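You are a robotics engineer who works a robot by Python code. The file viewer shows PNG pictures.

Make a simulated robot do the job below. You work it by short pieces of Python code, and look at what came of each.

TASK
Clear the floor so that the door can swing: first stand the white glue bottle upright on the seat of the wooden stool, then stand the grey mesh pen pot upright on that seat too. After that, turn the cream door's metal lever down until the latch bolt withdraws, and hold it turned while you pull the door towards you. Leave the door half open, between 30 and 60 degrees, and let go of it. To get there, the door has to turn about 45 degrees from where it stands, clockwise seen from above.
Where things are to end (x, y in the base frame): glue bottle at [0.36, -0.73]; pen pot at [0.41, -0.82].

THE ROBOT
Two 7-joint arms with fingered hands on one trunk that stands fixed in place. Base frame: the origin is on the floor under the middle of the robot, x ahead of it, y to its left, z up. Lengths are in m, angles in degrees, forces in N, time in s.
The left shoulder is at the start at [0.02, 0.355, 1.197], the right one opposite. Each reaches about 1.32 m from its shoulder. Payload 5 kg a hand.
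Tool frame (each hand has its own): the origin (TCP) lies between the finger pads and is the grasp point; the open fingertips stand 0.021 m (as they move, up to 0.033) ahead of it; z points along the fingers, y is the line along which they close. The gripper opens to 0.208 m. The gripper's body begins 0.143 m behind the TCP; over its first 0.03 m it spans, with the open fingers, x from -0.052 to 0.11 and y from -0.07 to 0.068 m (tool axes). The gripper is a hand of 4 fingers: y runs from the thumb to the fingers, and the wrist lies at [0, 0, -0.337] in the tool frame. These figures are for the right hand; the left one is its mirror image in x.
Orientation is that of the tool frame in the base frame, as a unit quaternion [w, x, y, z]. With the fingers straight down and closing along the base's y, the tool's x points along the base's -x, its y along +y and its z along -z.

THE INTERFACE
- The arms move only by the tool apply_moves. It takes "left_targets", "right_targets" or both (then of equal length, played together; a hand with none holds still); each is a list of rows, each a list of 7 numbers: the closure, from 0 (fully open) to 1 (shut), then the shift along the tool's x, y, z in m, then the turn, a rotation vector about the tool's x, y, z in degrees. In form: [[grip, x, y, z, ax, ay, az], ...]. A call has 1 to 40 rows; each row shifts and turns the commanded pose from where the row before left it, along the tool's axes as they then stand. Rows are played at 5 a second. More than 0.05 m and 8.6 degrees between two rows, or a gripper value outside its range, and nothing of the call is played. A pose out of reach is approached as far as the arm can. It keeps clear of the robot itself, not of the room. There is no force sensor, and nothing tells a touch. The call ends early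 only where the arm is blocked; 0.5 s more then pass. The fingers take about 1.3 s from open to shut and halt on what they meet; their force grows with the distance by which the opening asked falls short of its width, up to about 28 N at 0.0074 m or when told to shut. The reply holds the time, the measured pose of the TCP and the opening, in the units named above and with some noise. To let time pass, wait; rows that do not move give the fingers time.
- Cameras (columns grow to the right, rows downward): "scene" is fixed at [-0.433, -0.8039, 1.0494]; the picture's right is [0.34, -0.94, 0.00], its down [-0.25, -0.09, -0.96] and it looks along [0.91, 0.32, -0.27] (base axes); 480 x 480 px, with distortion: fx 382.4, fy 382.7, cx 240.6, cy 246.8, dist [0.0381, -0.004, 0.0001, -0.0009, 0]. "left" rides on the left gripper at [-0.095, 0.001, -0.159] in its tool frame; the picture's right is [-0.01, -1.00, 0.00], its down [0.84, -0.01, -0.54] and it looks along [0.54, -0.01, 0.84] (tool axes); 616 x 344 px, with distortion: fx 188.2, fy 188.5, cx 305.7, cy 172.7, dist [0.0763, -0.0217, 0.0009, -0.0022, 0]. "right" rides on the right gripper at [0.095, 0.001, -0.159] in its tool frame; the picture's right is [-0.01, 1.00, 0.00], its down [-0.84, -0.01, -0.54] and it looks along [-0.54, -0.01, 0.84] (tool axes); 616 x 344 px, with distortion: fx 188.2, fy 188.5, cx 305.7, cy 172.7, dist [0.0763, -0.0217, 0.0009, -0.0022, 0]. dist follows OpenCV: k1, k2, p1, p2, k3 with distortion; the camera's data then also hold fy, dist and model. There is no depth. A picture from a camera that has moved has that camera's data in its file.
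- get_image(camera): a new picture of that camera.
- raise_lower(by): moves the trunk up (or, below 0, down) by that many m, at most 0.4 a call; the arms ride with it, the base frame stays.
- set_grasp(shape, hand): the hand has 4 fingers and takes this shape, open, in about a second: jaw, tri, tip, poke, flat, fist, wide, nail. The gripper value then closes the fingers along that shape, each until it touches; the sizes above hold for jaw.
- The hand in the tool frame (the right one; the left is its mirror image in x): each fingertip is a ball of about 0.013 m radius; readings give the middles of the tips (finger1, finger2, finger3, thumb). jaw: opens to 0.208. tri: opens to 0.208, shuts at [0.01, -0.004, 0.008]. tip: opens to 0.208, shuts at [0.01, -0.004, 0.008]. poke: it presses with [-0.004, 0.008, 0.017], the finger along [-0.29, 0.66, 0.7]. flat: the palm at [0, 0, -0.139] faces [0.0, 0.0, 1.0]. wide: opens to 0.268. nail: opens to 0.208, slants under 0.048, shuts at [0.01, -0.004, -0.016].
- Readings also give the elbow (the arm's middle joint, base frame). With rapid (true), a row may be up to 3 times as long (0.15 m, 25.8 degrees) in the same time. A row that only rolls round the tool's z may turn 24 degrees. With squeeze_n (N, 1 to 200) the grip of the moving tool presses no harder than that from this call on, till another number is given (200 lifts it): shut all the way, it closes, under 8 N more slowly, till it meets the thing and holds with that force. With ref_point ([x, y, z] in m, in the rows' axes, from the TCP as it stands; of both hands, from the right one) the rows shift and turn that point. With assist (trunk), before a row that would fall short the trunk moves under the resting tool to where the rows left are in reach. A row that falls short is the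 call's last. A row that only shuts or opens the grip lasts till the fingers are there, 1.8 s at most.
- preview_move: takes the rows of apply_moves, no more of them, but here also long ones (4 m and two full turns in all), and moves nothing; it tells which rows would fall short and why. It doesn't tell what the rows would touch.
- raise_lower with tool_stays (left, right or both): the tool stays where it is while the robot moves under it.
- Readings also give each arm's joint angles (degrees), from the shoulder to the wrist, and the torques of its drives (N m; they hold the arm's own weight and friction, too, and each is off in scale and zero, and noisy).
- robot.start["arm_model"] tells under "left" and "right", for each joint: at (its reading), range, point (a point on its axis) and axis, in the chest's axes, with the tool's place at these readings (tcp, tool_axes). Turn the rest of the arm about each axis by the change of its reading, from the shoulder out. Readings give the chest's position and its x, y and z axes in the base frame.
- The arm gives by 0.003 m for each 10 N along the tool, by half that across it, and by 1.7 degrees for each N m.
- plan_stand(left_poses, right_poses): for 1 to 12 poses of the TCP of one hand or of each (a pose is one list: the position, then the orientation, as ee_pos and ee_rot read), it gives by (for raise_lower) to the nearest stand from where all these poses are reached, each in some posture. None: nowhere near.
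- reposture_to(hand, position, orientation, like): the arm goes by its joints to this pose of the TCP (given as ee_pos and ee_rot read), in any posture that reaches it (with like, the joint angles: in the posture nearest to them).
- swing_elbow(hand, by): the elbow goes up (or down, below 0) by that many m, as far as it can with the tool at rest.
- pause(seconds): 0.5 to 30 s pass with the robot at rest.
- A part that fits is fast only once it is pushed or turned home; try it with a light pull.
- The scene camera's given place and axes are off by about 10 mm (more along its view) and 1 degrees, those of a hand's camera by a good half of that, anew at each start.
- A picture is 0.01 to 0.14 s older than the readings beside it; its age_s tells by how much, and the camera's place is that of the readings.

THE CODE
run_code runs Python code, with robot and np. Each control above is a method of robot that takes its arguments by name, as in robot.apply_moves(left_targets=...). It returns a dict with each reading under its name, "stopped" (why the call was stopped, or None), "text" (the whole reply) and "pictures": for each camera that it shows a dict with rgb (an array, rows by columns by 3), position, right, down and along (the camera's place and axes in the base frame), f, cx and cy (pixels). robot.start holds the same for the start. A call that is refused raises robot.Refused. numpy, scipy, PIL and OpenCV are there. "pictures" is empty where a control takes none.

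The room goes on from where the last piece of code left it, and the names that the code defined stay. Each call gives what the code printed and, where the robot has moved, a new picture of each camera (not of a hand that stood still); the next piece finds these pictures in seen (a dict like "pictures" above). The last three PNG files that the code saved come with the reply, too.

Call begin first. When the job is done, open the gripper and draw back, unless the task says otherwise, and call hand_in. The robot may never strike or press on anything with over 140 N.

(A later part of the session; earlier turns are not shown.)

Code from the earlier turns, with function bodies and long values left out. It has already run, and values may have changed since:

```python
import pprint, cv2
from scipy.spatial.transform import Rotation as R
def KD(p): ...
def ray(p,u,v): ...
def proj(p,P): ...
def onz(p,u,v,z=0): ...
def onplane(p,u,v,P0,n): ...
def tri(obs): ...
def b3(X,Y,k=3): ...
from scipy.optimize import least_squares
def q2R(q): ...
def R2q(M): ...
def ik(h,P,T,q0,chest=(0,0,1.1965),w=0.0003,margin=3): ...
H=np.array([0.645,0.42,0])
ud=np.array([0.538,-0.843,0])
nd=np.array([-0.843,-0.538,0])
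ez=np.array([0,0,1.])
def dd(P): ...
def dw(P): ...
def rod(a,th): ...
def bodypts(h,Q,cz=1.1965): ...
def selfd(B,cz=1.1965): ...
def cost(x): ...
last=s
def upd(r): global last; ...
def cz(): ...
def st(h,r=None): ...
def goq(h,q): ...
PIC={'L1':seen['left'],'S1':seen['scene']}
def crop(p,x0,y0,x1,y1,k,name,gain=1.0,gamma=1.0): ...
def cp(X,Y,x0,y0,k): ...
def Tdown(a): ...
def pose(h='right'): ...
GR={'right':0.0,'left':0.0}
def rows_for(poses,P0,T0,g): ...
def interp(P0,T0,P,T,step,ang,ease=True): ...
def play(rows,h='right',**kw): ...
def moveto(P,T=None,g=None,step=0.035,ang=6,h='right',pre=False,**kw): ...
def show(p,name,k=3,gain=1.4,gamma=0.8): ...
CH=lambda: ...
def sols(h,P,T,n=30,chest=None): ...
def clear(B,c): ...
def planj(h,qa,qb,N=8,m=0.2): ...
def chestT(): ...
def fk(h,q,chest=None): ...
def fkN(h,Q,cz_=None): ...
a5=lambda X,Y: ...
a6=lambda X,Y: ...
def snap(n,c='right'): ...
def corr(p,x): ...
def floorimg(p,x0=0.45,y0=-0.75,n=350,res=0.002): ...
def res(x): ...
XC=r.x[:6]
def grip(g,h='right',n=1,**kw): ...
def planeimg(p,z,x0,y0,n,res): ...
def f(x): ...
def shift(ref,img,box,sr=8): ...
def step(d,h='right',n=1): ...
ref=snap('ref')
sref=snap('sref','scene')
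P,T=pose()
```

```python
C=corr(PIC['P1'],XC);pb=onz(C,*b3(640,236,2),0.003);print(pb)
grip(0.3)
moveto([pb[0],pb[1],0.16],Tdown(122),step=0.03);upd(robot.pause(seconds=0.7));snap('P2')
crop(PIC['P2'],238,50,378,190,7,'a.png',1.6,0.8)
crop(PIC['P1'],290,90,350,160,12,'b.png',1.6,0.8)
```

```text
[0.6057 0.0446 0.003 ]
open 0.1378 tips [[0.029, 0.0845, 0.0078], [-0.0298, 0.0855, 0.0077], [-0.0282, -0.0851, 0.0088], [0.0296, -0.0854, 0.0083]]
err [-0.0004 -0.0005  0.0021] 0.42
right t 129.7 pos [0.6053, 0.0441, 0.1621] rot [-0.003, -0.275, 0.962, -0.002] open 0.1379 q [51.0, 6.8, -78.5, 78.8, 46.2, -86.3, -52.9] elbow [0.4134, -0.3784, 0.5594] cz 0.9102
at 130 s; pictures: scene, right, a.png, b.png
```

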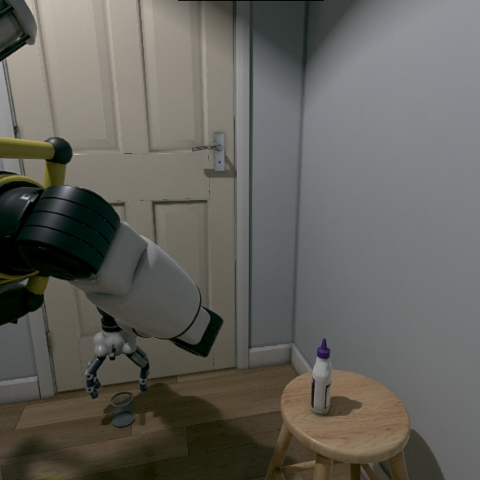

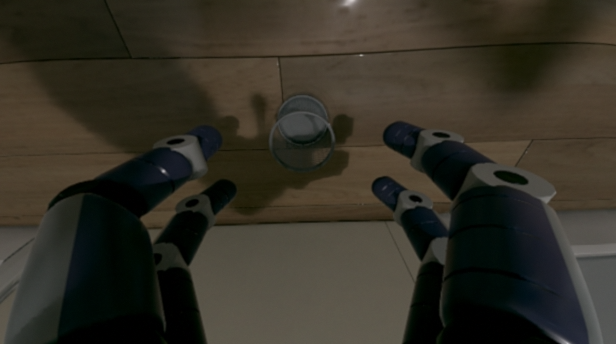

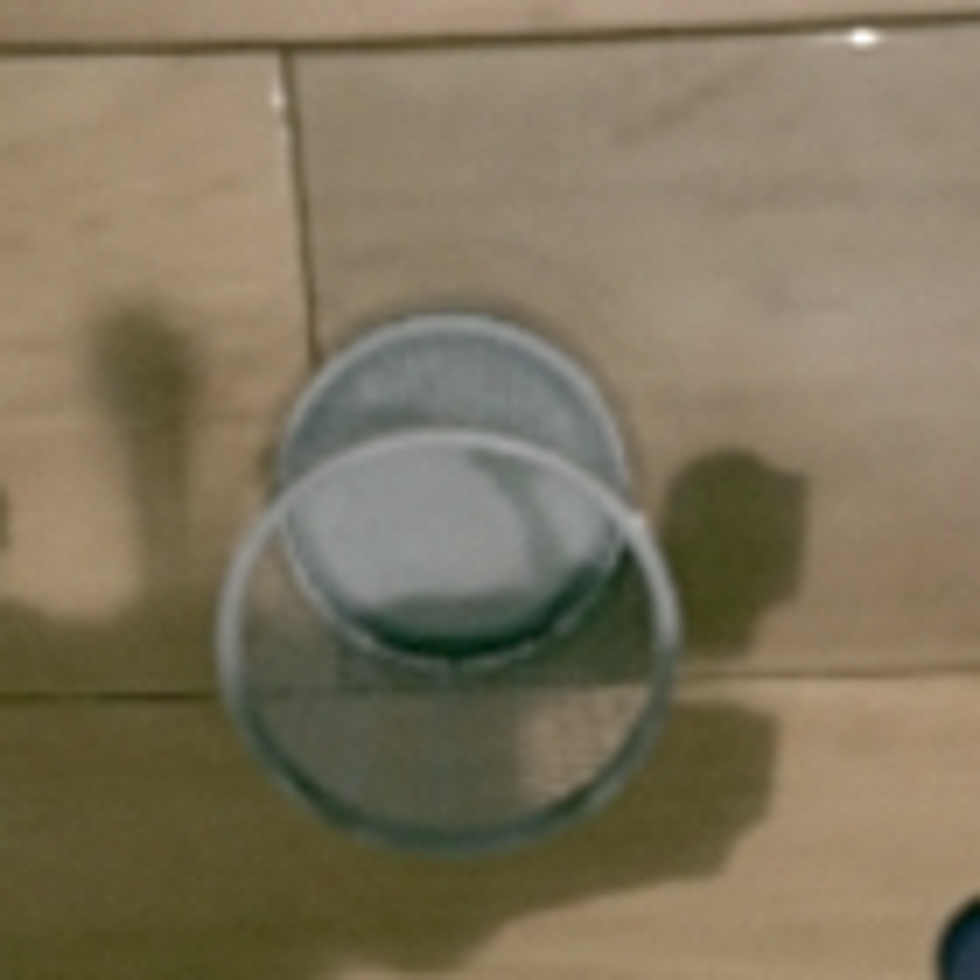

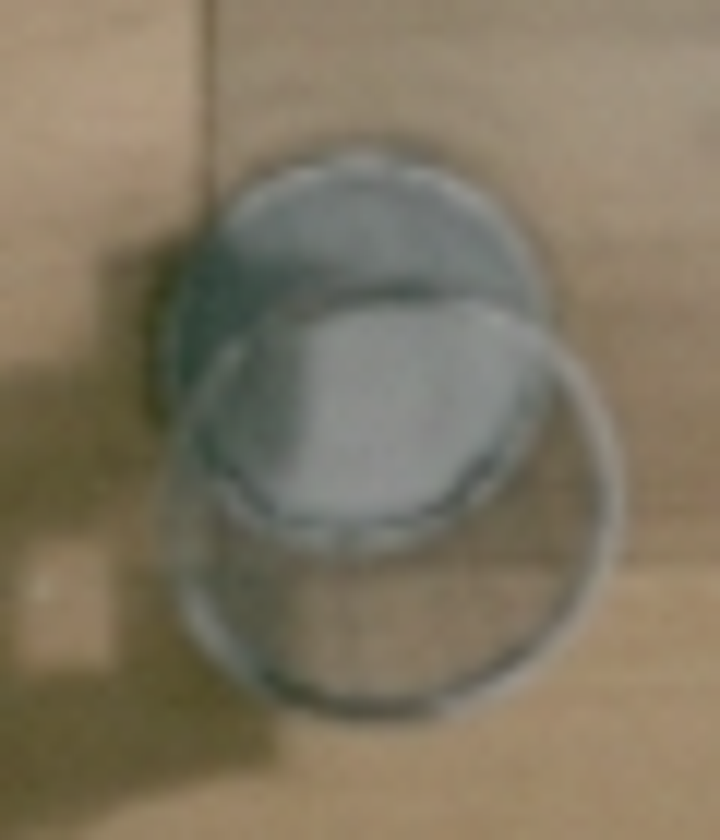

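```python
C=corr(PIC['P2'],XC)
bot=[(450,322),(285,480),(625,480),(450,668),(335,370),(570,368)];top=[(450,438),(230,640),(668,640),(450,842),(285,505),(615,500),(300,795),(605,785)]
def f(x): return [np.linalg.norm(onz(C,*cp(X,Y,238,50,7),0.004)[:2]-x[:2])-x[2] for X,Y in bot]+[np.linalg.norm(onz(C,*cp(X,Y,238,50,7),x[3])[:2]-x[:2])-x[4] for X,Y in top]
r=least_squares(f,[.605,.045,.04,.1,.04]);print(r.x,np.abs(r.fun).max());pot=r.x
moveto([pot[0],pot[1],0.07],Tdown(122),step=0.02);upd(robot.pause(seconds=0.5))
show(snap('P3'),'a.png',2,1.6,0.8)
crop(snap('S','scene'),72,340,172,440,8,'b.png',1.8,0.8)
```

```text
[0.6109 0.045  0.0413 0.0899 0.0408] 0.0012303635034015131
err [ 0.0013  0.0006 -0.0022] 0.24
right t 134.4 pos [0.6122, 0.0456, 0.0678] rot [-0.002, -0.275, 0.961, 0.0] open 0.1379 q [47.6, 3.6, -79.9, 66.8, 43.9, -77.2, -57.8] elbow [0.3945, -0.3538, 0.5365] cz 0.9101
at 136 s; pictures: scene, right, a.png, b.png
```

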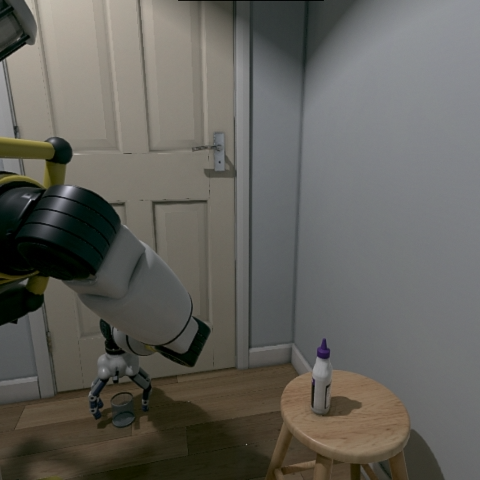

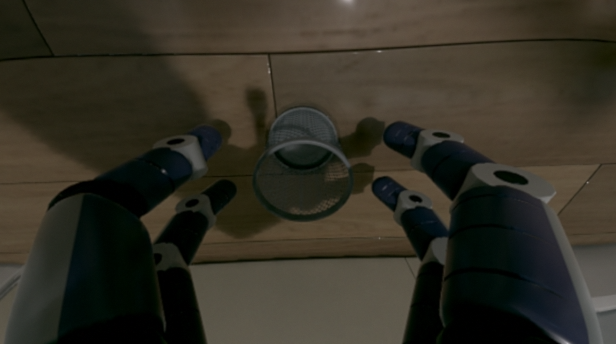

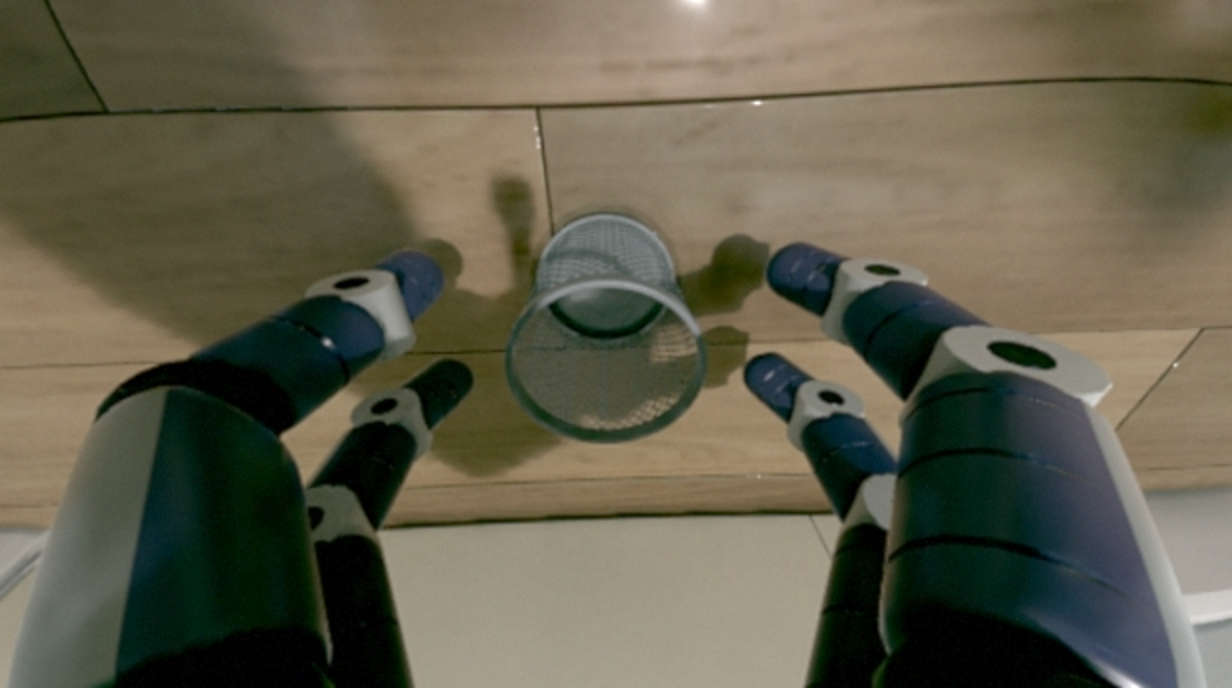

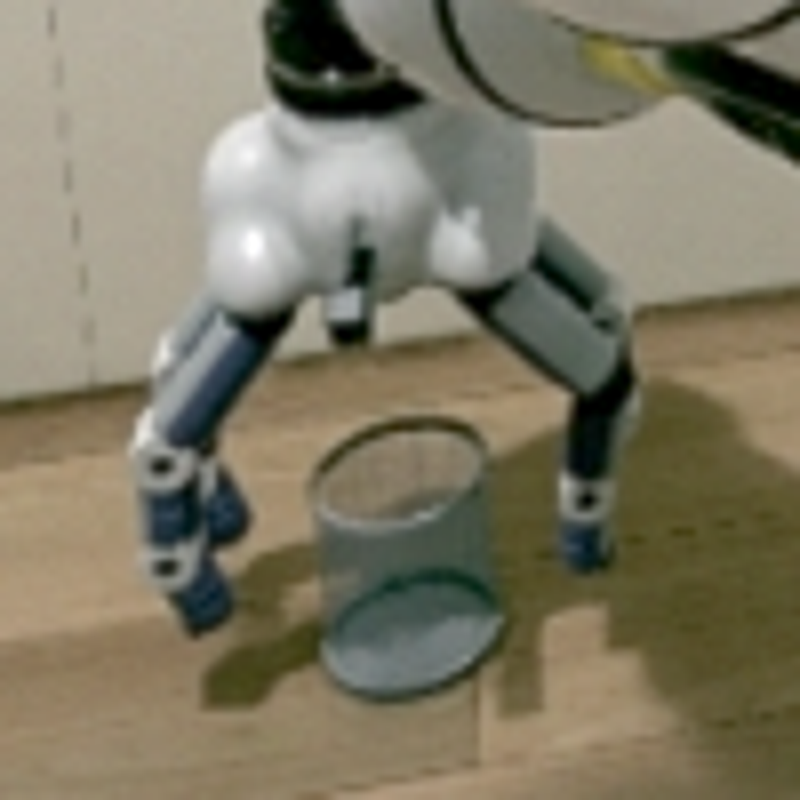

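```python
grip(0.55,n=4,squeeze_n=10);grip(0.75,n=8);grip(1.0)
Pg,Tg=pose();print(Pg);snap('P4')
moveto(Pg+[0,0,0.06],Tg,step=0.015)
print(last['right_fingertips'])
show(snap('P5'),'a.png',2,1.6);show(PIC['P4'],'c.png',2,1.6)
crop(snap('S','scene'),72,330,172,440,8,'b.png',1.8,0.8)
```

```text
open 0.093 tips [[0.0287, 0.0593, 0.0073], [-0.03, 0.0588, 0.0086], [-0.0282, -0.059, 0.0078], [0.0299, -0.0604, 0.0078]]
open 0.0589 tips [[0.0293, 0.0399, 0.0075], [-0.0288, 0.037, 0.0075], [-0.029, -0.039, 0.0074], [0.0294, -0.0418, 0.0086]]
open 0.0586 tips [[0.0293, 0.0399, 0.0075], [-0.0288, 0.037, 0.0075], [-0.029, -0.039, 0.0074], [0.0294, -0.0418, 0.0086]]
[0.6121 0.0457 0.068 ]
err [-0.0022 -0.0004  0.0001] 0.0
right t 145.8 pos [0.6099, 0.0453, 0.1281] rot [0.0, -0.275, 0.961, 0.001] open 0.0586 q [49.5, 6.0, -78.4, 74.8, 44.9, -83.0, -55.1] elbow [0.4045, -0.3712, 0.5494] cz 0.9101
[[0.0293, 0.0399, 0.0075], [-0.0288, 0.037, 0.0075], [-0.029, -0.039, 0.0074], [0.0294, -0.0418, 0.0086]]
at 146 s; pictures: scene, right, a.png, c.png, b.png
```

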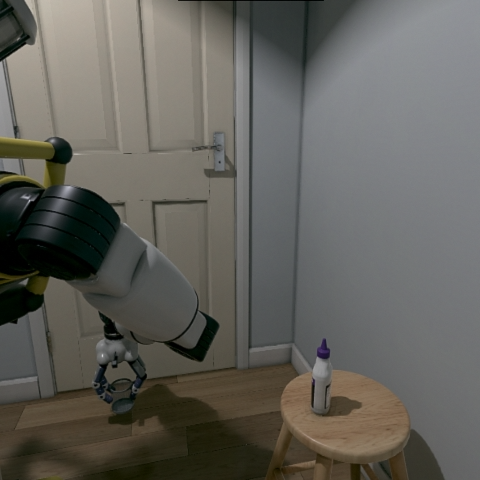

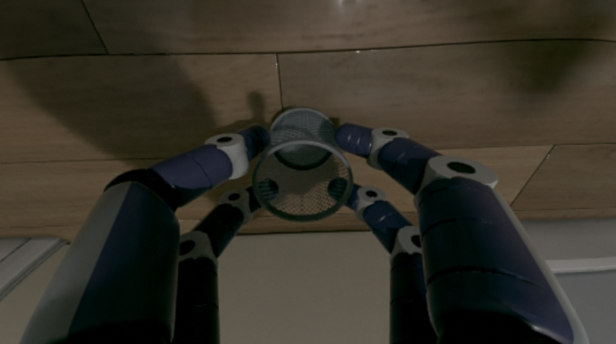

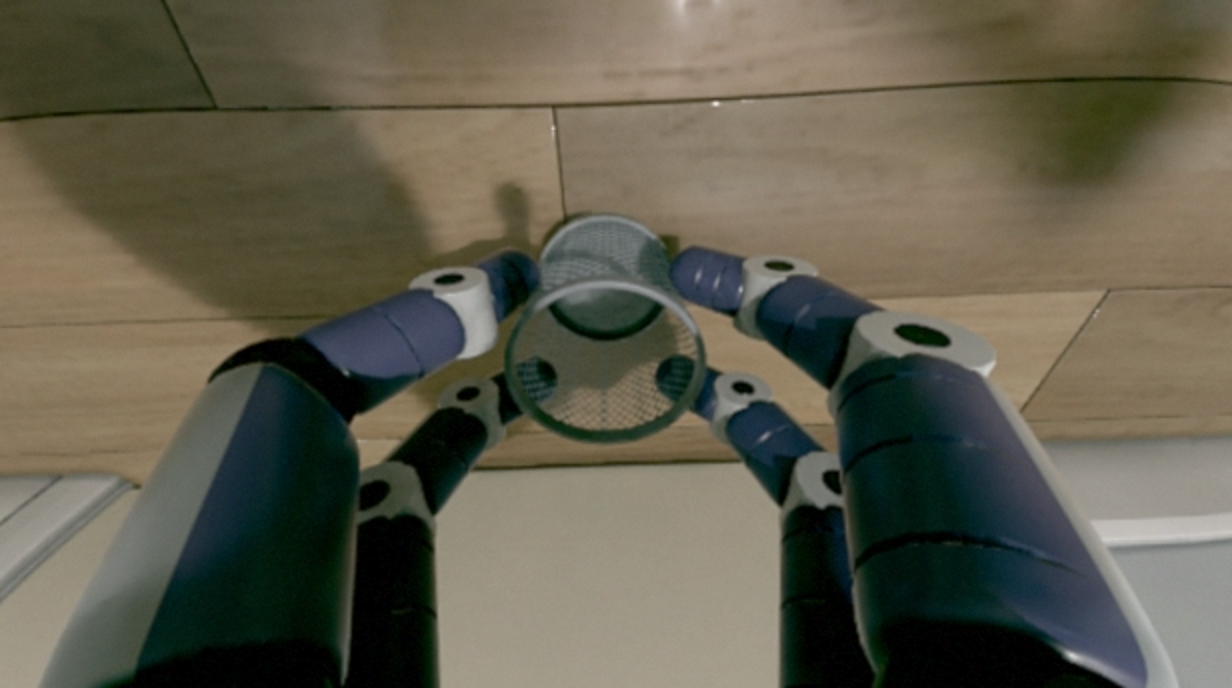

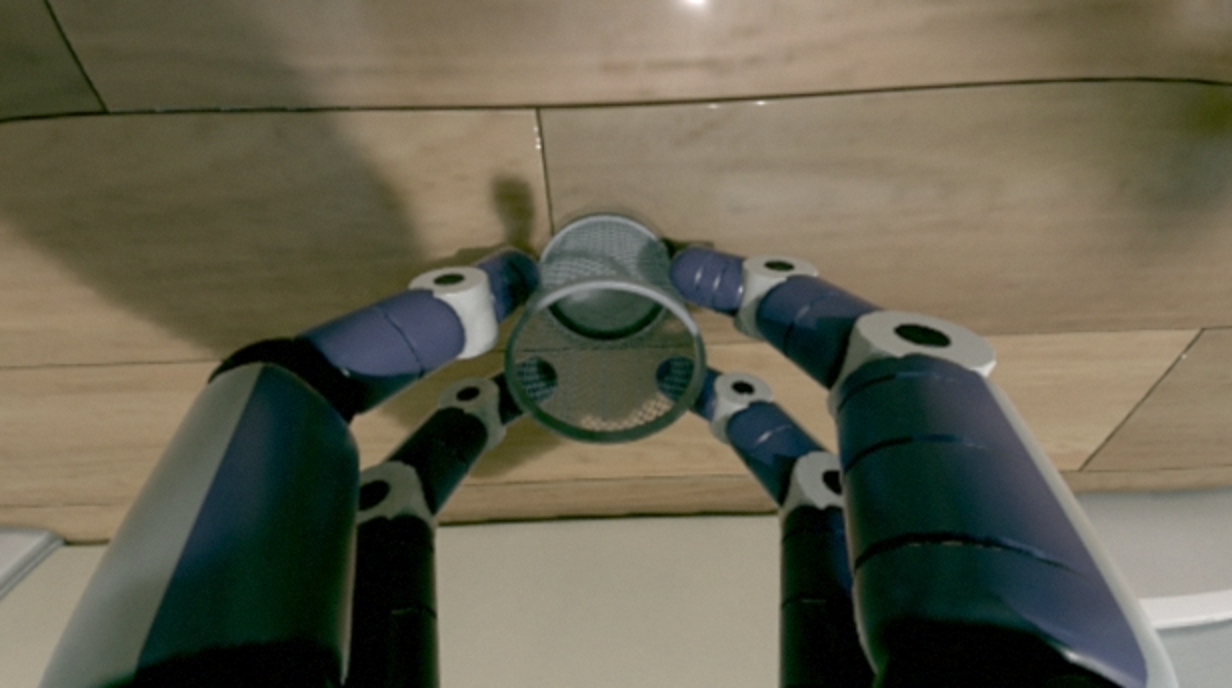

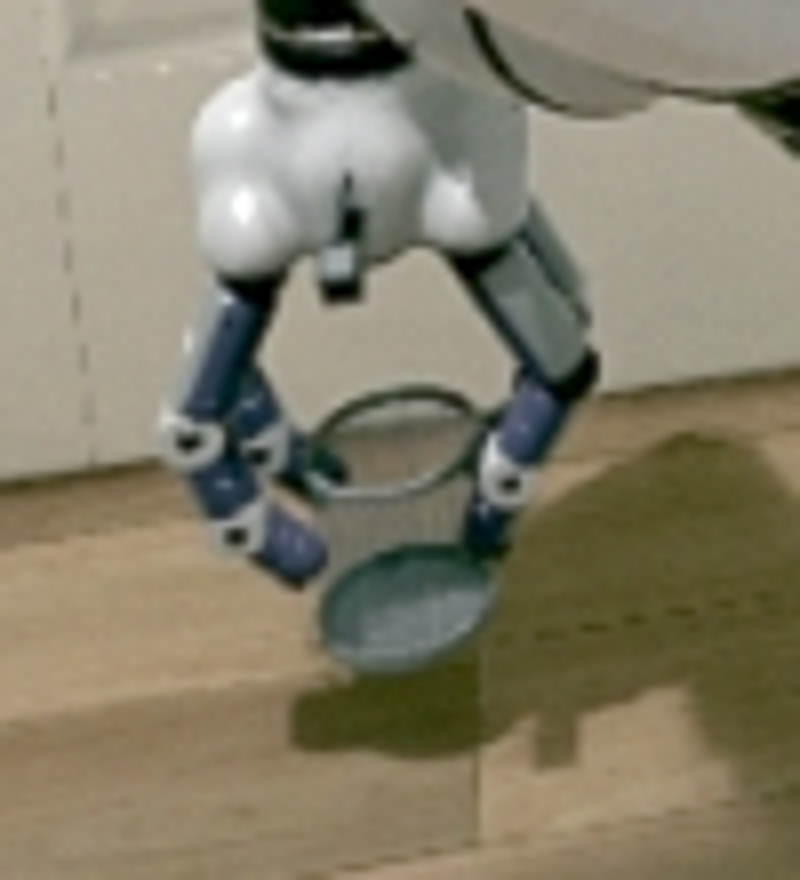

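```python
moveto([0.62,-0.10,0.32],Tdown(115),step=0.03)
upd(robot.raise_lower(by=0.28));st('right')
moveto([0.62,-0.42,0.74],Tdown(50),step=0.03)
moveto([0.47,-0.70,0.76],Tdown(31),step=0.03)
moveto([0.411,-0.821,0.72],Tdown(31),step=0.025)
upd(robot.pause(seconds=0.5));show(snap('P6'),'a.png',2,1.2,0.9)
```

```text
err [ 0.0024 -0.0001  0.0001] 0.35
right t 148.6 pos [0.6224, -0.1001, 0.3201] rot [0.0, -0.217, 0.976, 0.003] open 0.0586 q [55.3, 23.4, -69.0, 101.5, 54.9, -98.5, -46.6] elbow [0.4234, -0.5255, 0.6057] cz 0.908
right t 152.5 pos [0.6215, -0.0989, 0.5993] rot [0.0, -0.218, 0.976, 0.002] open 0.0587 q [51.1, 22.4, -68.7, 98.2, 55.2, -97.9, -48.7] elbow [0.4073, -0.517, 0.8931] cz 1.1867
err [ 0.0003 -0.0011  0.0017] 0.16
right t 156.1 pos [0.6203, -0.4211, 0.7417] rot [-0.001, 0.342, 0.94, -0.001] open 0.0587 q [48.7, 52.1, -49.8, 111.5, 69.1, -103.5, -1.7] elbow [0.2875, -0.7382, 0.986] cz 1.1901
err [0.     0.0016 0.0009] 0.27
right t 159.4 pos [0.47, -0.6984, 0.7609] rot [0.001, 0.493, 0.87, 0.002] open 0.0584 q [31.1, 93.5, -44.2, 117.5, 86.6, -76.7, -5.2] elbow [0.0393, -0.8659, 1.2049] cz 1.1898
err [ 0.     -0.0018 -0.0007] 0.37
right t 161.5 pos [0.411, -0.8228, 0.7193] rot [-0.001, 0.493, 0.87, -0.003] open 0.0584 q [27.7, 104.1, -54.1, 110.4, 93.3, -62.0, -20.8] elbow [-0.0038, -0.8549, 1.279] cz 1.1826
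at 162 s; pictures: scene, right, left, a.png
```

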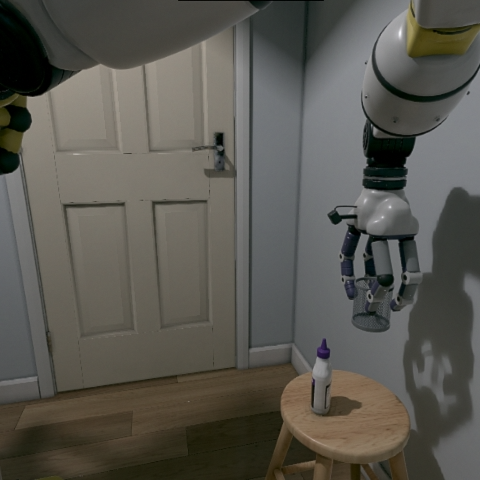

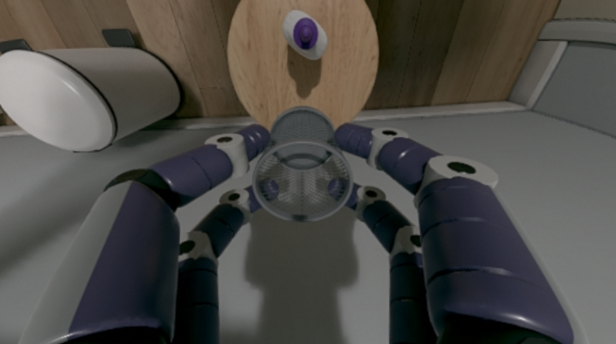

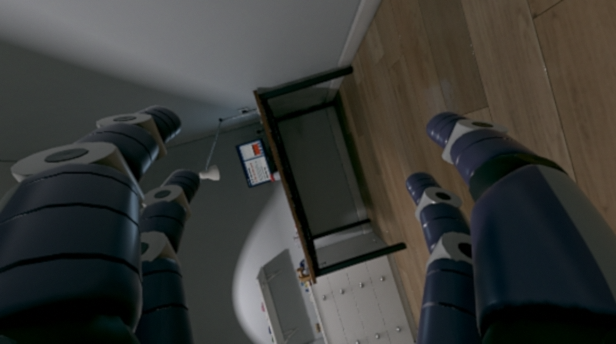

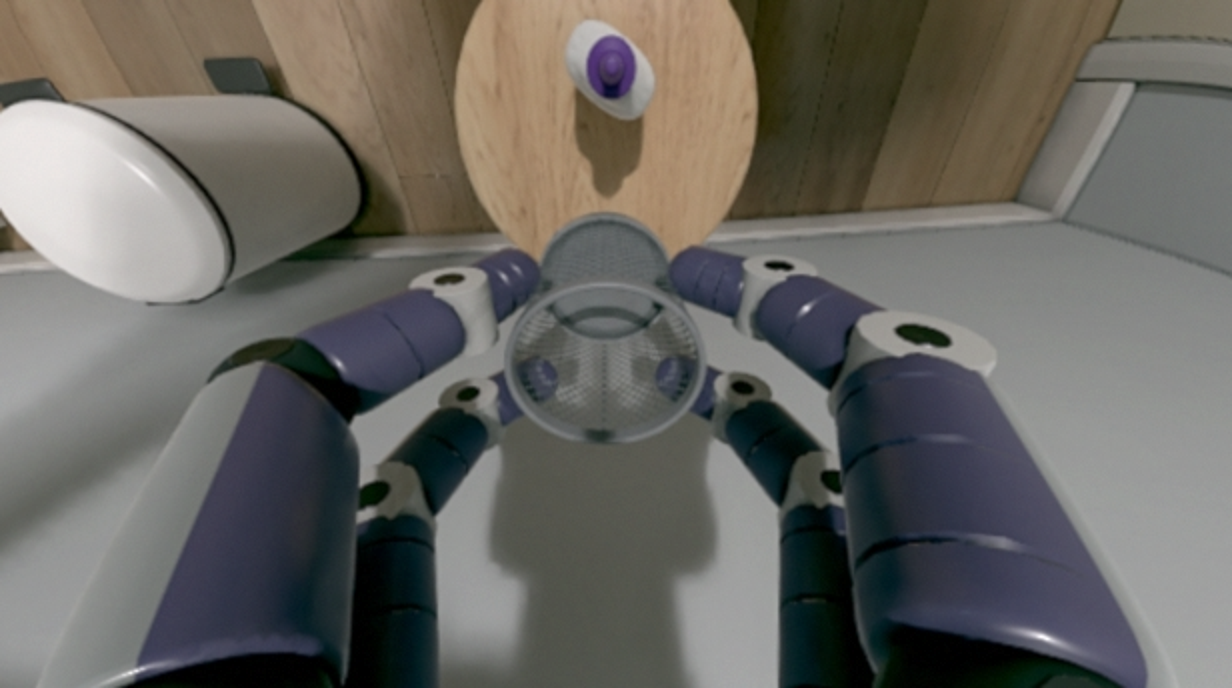

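```python
print('bottle',onz(corr(PIC['P6'],XC),*b3(611,66,2),0.623))
moveto([0.411,-0.821,0.57],Tdown(31),step=0.02)
moveto([0.411,-0.821,0.531],Tdown(31),step=0.008)
upd(robot.pause(seconds=0.5));show(snap('ref'),'a.png',2,1.2,0.9)
crop(snap('sref','scene'),270,270,430,470,5,'b.png',1.2,0.9)
```

```text
bottle [ 0.3559 -0.7273  0.623 ]
err [-0.0022  0.0002 -0.0006] 0.26
right t 164.5 pos [0.4088, -0.8208, 0.5694] rot [-0.002, 0.492, 0.87, 0.001] open 0.0584 q [22.0, 93.8, -59.1, 103.2, 84.7, -53.1, -18.7] elbow [0.0377, -0.8648, 1.1943] cz 1.1826
err [0.0006 0.0019 0.0031] 0.08
right t 166.6 pos [0.4116, -0.8191, 0.5341] rot [0.0, 0.493, 0.87, 0.0] open 0.0584 q [20.8, 90.6, -59.8, 100.6, 82.3, -51.7, -18.1] elbow [0.0464, -0.8647, 1.1632] cz 1.1826
at 167 s; pictures: scene, right, a.png, b.png
```

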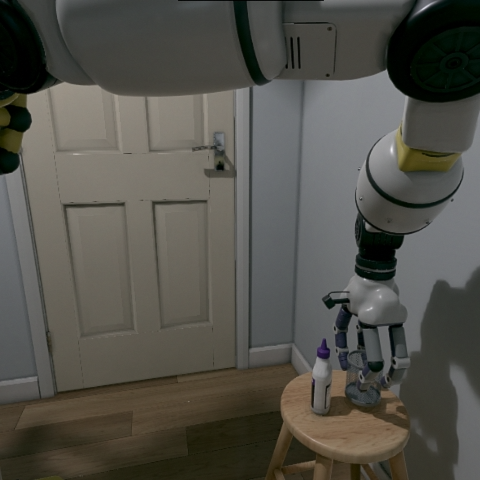

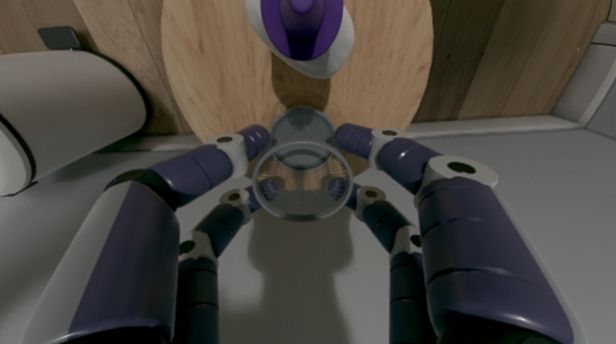

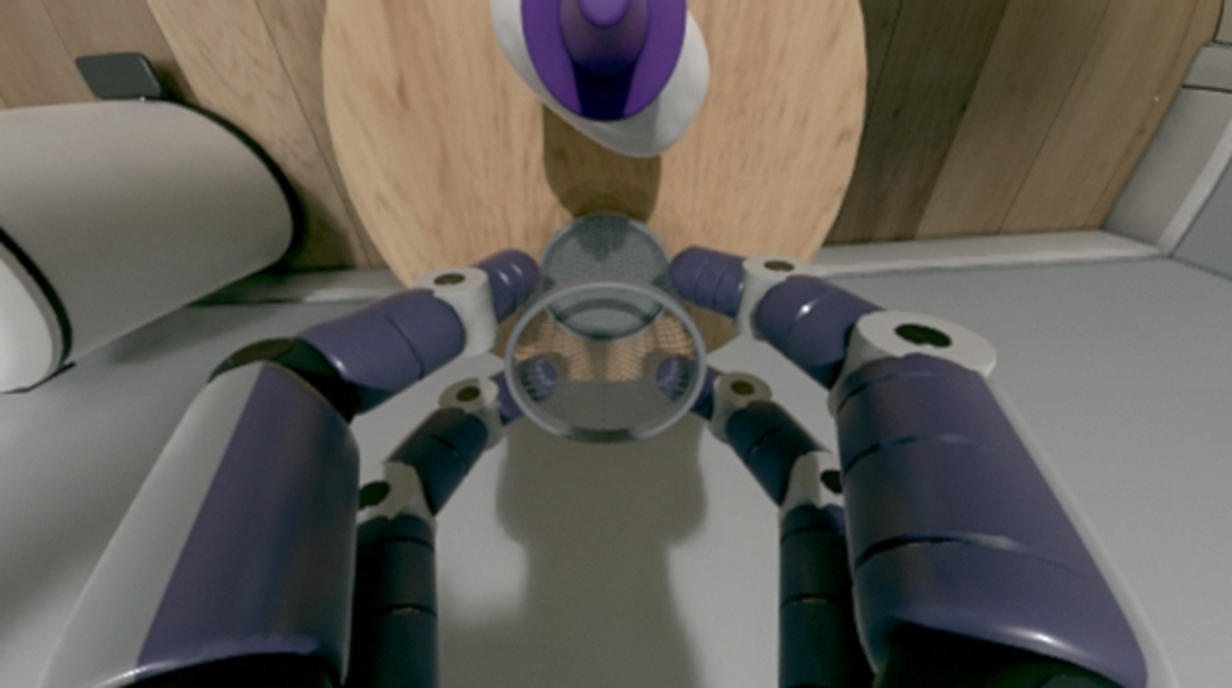

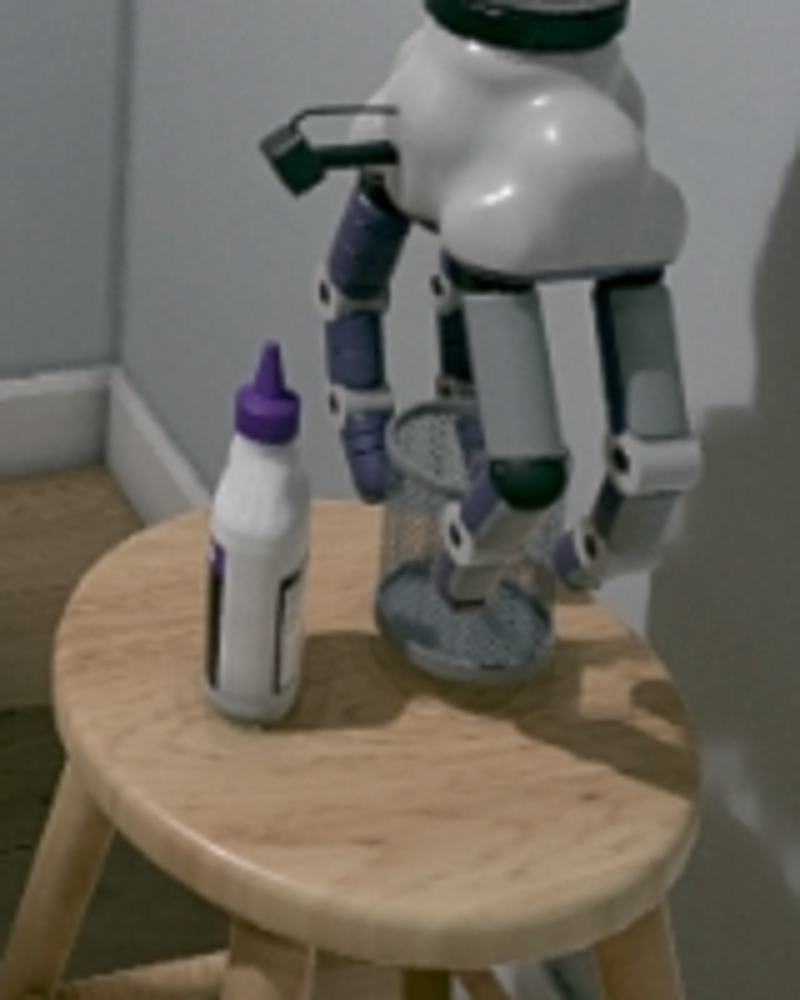

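```python
step([0,0,-0.009],n=3)
for i in range(7):
    step([0,0,-0.002]);upd(robot.pause(seconds=0.5))
    b=shift(PIC['sref'],snap('sx','scene'),(347,390,380,406),12);c=shift(PIC['sref'],PIC['sx'],(352,285,400,322),12)
    print(last['right_ee_pos'],b.round(2),c.round(2),last['right_joint torques'],last['right_fingertips'][0])
    if last['right_ee_pos'][2]<0.5165 or (i>0 and last['right_joint torques'][1]<t0-1.5): break
    if i==0: t0=last['right_joint torques'][1]
crop(PIC['sx'],270,270,430,470,5,'b.png',1.2,0.9)
```

```text
[0.4121, -0.8194, 0.5218] [0.39 3.95] [0.4  4.63] [21.63, 57.68, 23.9, 0.43, 0.03, -0.01, -0.06] [0.0287, 0.0399, 0.0072]
[0.412, -0.8206, 0.5188] [0.17 4.79] [0.04 5.77] [21.35, 57.01, 23.74, 0.7, -0.01, 0.05, 0.03] [0.0287, 0.0399, 0.0072]
[0.4123, -0.8203, 0.5175] [-0.03  5.25] [0.07 6.56] [21.54, 56.77, 24.08, 1.67, -0.02, 0.09, 0.03] [0.0287, 0.0399, 0.0072]
[0.4123, -0.8204, 0.5171] [0.29 5.5 ] [0.13 6.85] [20.12, 54.88, 23.0, 1.32, 0.08, 0.13, 0.1] [0.0287, 0.0399, 0.0072]
at 173 s; pictures: scene, right, b.png
```

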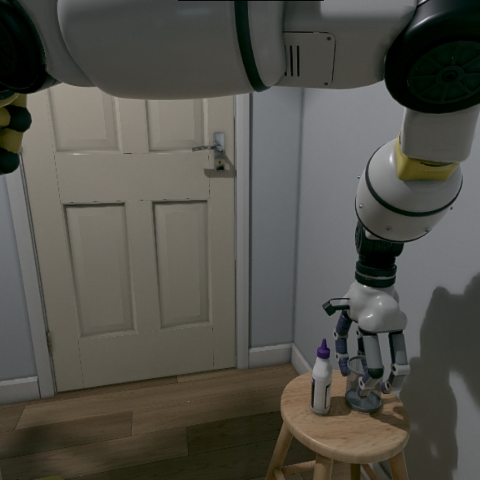

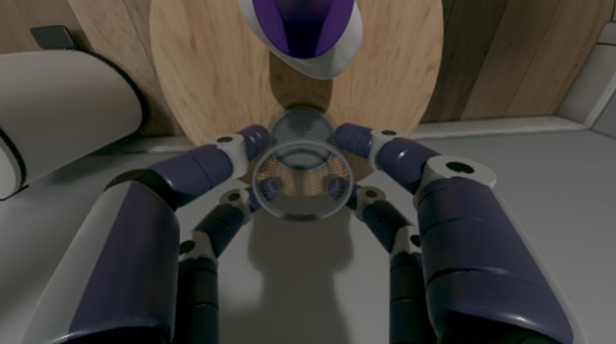

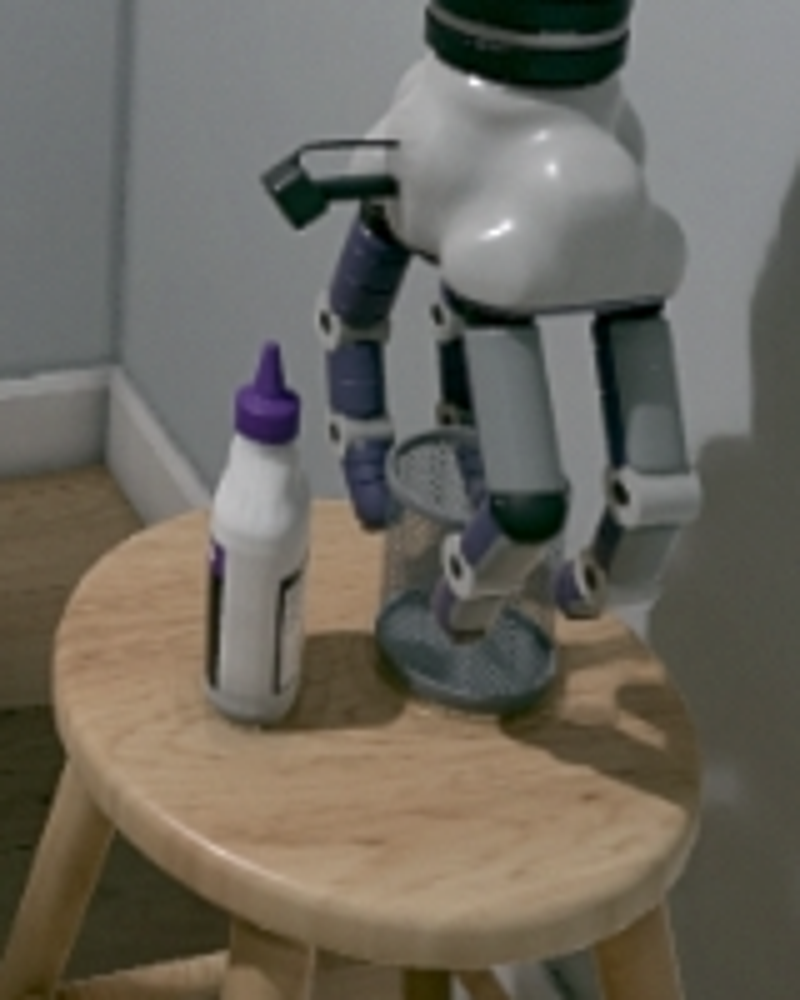

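```python
GR['right']=0.76
grip(0.62,n=6);grip(0.45,n=4)
P,T=pose();moveto(P+[0,0,0.24],T,step=0.025)
upd(robot.pause(seconds=0.5));show(snap('P7'),'a.png',2,1.2,0.9)
crop(snap('S6','scene'),270,270,430,470,5,'b.png',1.2,0.9)
```

```text
open 0.0795 tips [[0.029, 0.0524, 0.0082], [-0.0298, 0.0529, 0.0084], [-0.0287, -0.0524, 0.0082], [0.0296, -0.0521, 0.008]]
open 0.1139 tips [[0.0292, 0.0698, 0.0092], [-0.0291, 0.0696, 0.0091], [-0.0285, -0.0698, 0.009], [0.0304, -0.0693, 0.0083]]
err [-0.0023  0.      0.0001] 0.11
right t 179.6 pos [0.4105, -0.8201, 0.7557] rot [0.0, 0.492, 0.871, 0.001] open 0.114 q [29.5, 106.1, -52.9, 111.6, 95.6, -64.3, -21.5] elbow [-0.0203, -0.8516, 1.2954] cz 1.1851
at 180 s; pictures: scene, right, a.png, b.png
```

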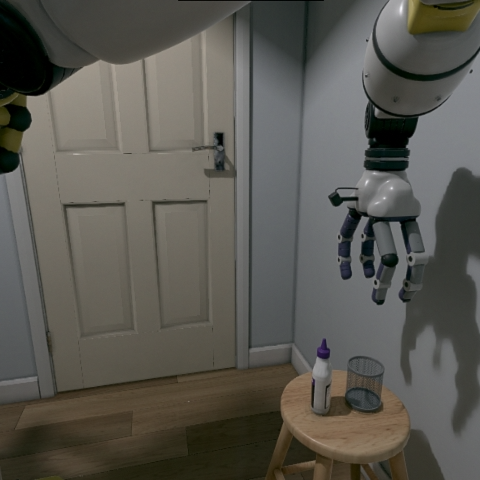

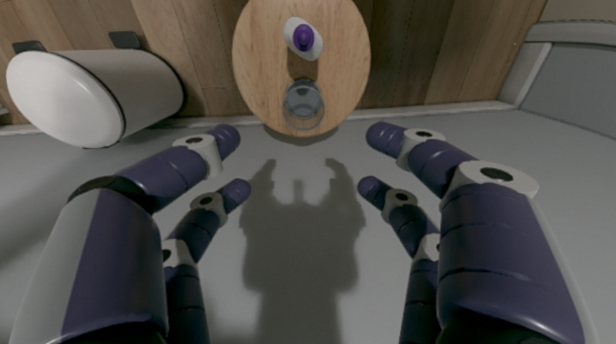

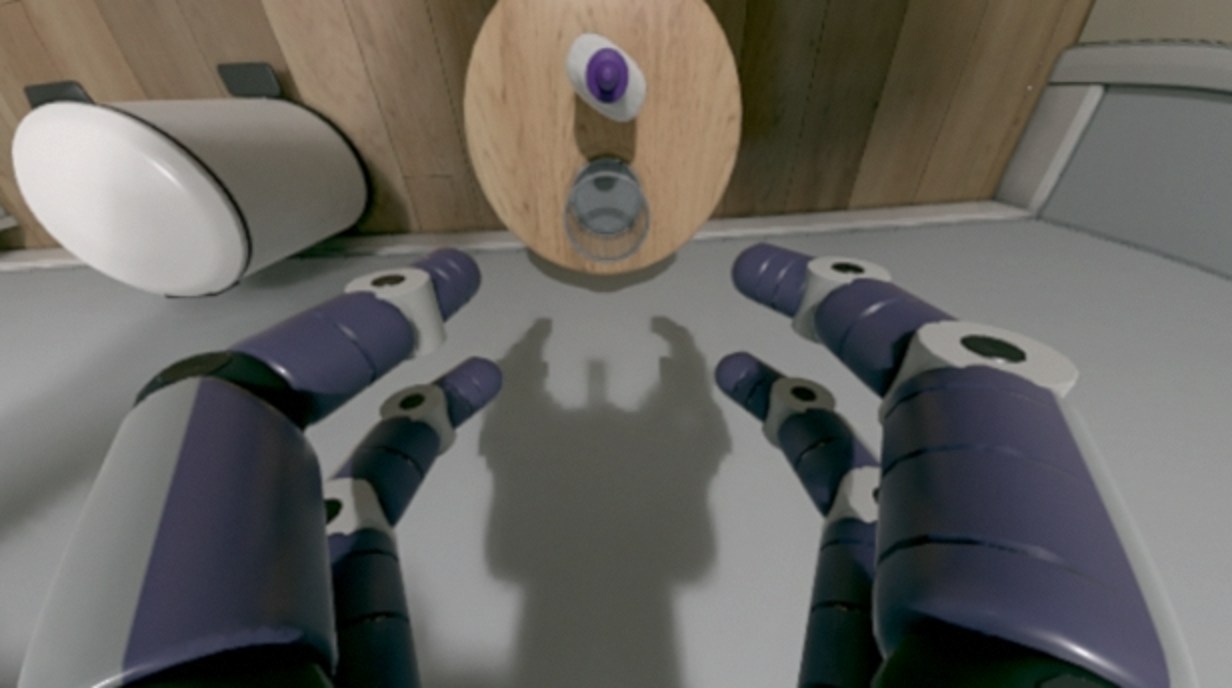

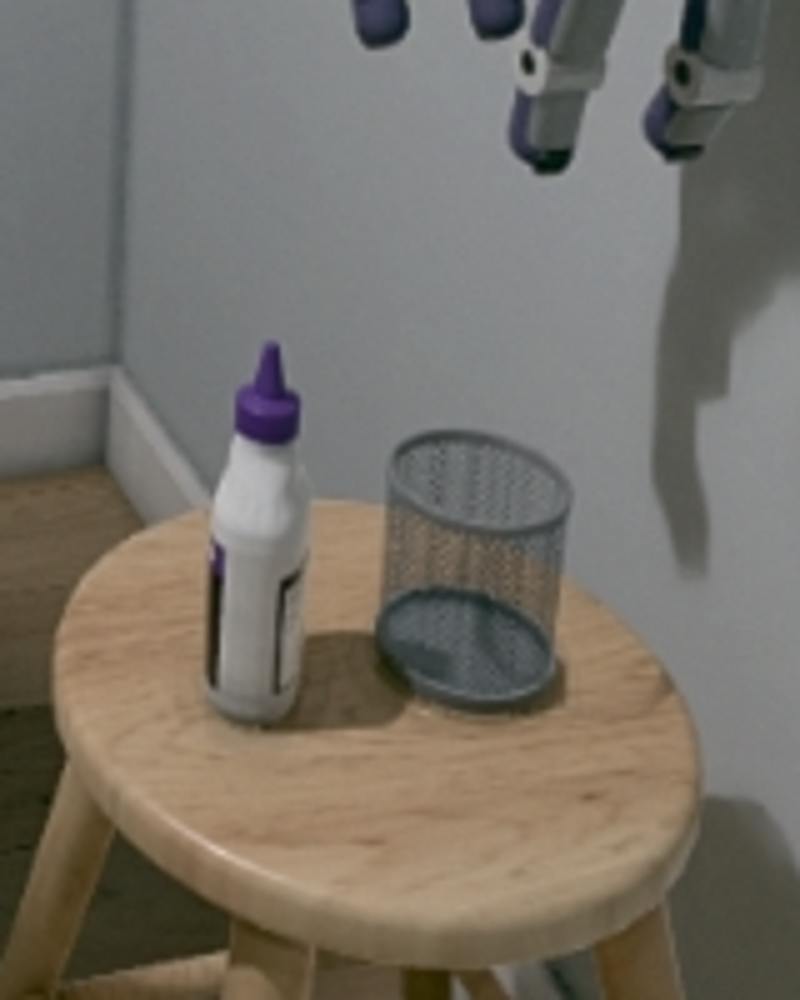

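```python
C=corr(PIC['P7'],XC);print('pot',onz(C,*b3(607,197,2),0.452),'bottle',onz(C,*b3(607,72,2),0.623))
Rv=lambda ax,deg:R.from_rotvec(np.array(ax,float)/np.linalg.norm(ax)*np.radians(deg)).as_matrix()
PIV=np.array([1.033,-0.188,1.02])
def grasp0(phi,yaw,r=0.065,off=0.055,deep=0.005):
    T=np.stack([-ud,ez,-nd],1);T=Rv(ez,yaw)@Rv(ud,phi)@T
    return PIV-r*ud+off*nd+deep*T[:,2],T
def along(P,T,lev,door):
    A=Rv(nd,lev);P=PIV+A@(P-PIV);T=A@T
    A=Rv(ez,-door);return H+A@(P-H),A@T
print(grasp0(20,0),along(*grasp0(0,0),40,0)[0])
for phi,yaw in [(0,0),(20,0),(35,0),(0,20),(20,10),(-25,0)]:
    print('phi',phi,'yaw',yaw)
    P,T=grasp0(phi,yaw);q=None
    P1,T1=along(P,T,40,45);ss=sols('right',P1,T1,24)
    print('  wrist',P1-0.337*T1[:,2],[ (round(m),q.round(0).tolist(),e.round(2).tolist()) for m,q,e in ss[:2]])
```

```text
pot [ 0.4111 -0.8183  0.452 ] bottle [ 0.3566 -0.7265  0.623 ]
(array([ 0.9556, -0.1603,  1.0217]), array([[-0.538 , -0.2883,  0.7922],
       [ 0.843 , -0.184 ,  0.5056],
       [-0.    ,  0.9397,  0.342 ]])) [ 0.9641 -0.1729  0.9782]
phi 0 yaw 0
  wrist [ 0.1223 -0.1522  0.9782] []
phi 20 yaw 0
  wrist [ 0.1261 -0.2278  0.8912] []
phi 35 yaw 0
  wrist [ 0.1545 -0.2847  0.8323] []
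phi 0 yaw 20
  wrist [ 0.1231 -0.2415  1.0512] []
phi 20 yaw 10
  wrist [ 0.1218 -0.2693  0.9261] []
phi -25 yaw 0
  wrist [ 0.1721 -0.0708  1.0857] []
at 180 s; pictures: none, as the robot has not moved
```

```python
for q4 in [110,120,130,140,144]:
    p,T,pts=fk('right',[0,30,0,q4,0,0,0]);print(q4,np.linalg.norm(pts[5]-pts[1]))
print(last['chest position'],last['trunk travel left (down, up)'])
for phi,yaw in [(0,0),(20,0),(35,0),(45,0),(0,20),(20,10),(20,20),(30,20),(-25,0),(-45,0)]:
    P1,T1=along(*grasp0(phi,yaw),40,45);w=P1-0.337*T1[:,2]
    print(phi,yaw,w,np.linalg.norm(w-[0.02,-0.355,1.24]),robot.plan_stand(right_poses=[[float(x) for x in P1]+R2q(T1)])['text'][:200])
```

```text
110 0.6238844152873847
120 0.5554707957998448
130 0.4828965696215215
140 0.4067497704313027
144 0.3754336287455578
[0.0001, -0.0005, 1.1851] [-0.565, 0.056]
0 0 [ 0.1223 -0.1522  0.9782] 0.34658280034393635 by: None
20 0 [ 0.1261 -0.2278  0.8912] 0.3861056425019687 by: None
35 0 [ 0.1545 -0.2847  0.8323] 0.4350023737564786 by: 0.0
45 0 [ 0.1847 -0.3205  0.7984] 0.47259102218469684 by: 0.0
0 20 [ 0.1231 -0.2415  1.0512] 0.24321955820633384 by: None
20 10 [ 0.1218 -0.2693  0.9261] 0.34096312093491554 by: None
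20 20 [ 0.1268 -0.3117  0.9598] 0.30296906647784855 by: None
30 20 [ 0.1434 -0.3433  0.9143] 0.34851702893312725 by: None
-25 0 [ 0.1721 -0.0708  1.0857] 0.3573394465073768 by: None
-45 0 [ 0.2498 -0.0258  1.1581] 0.409724609702143 by: 0.0
at 180 s; pictures: scene
```

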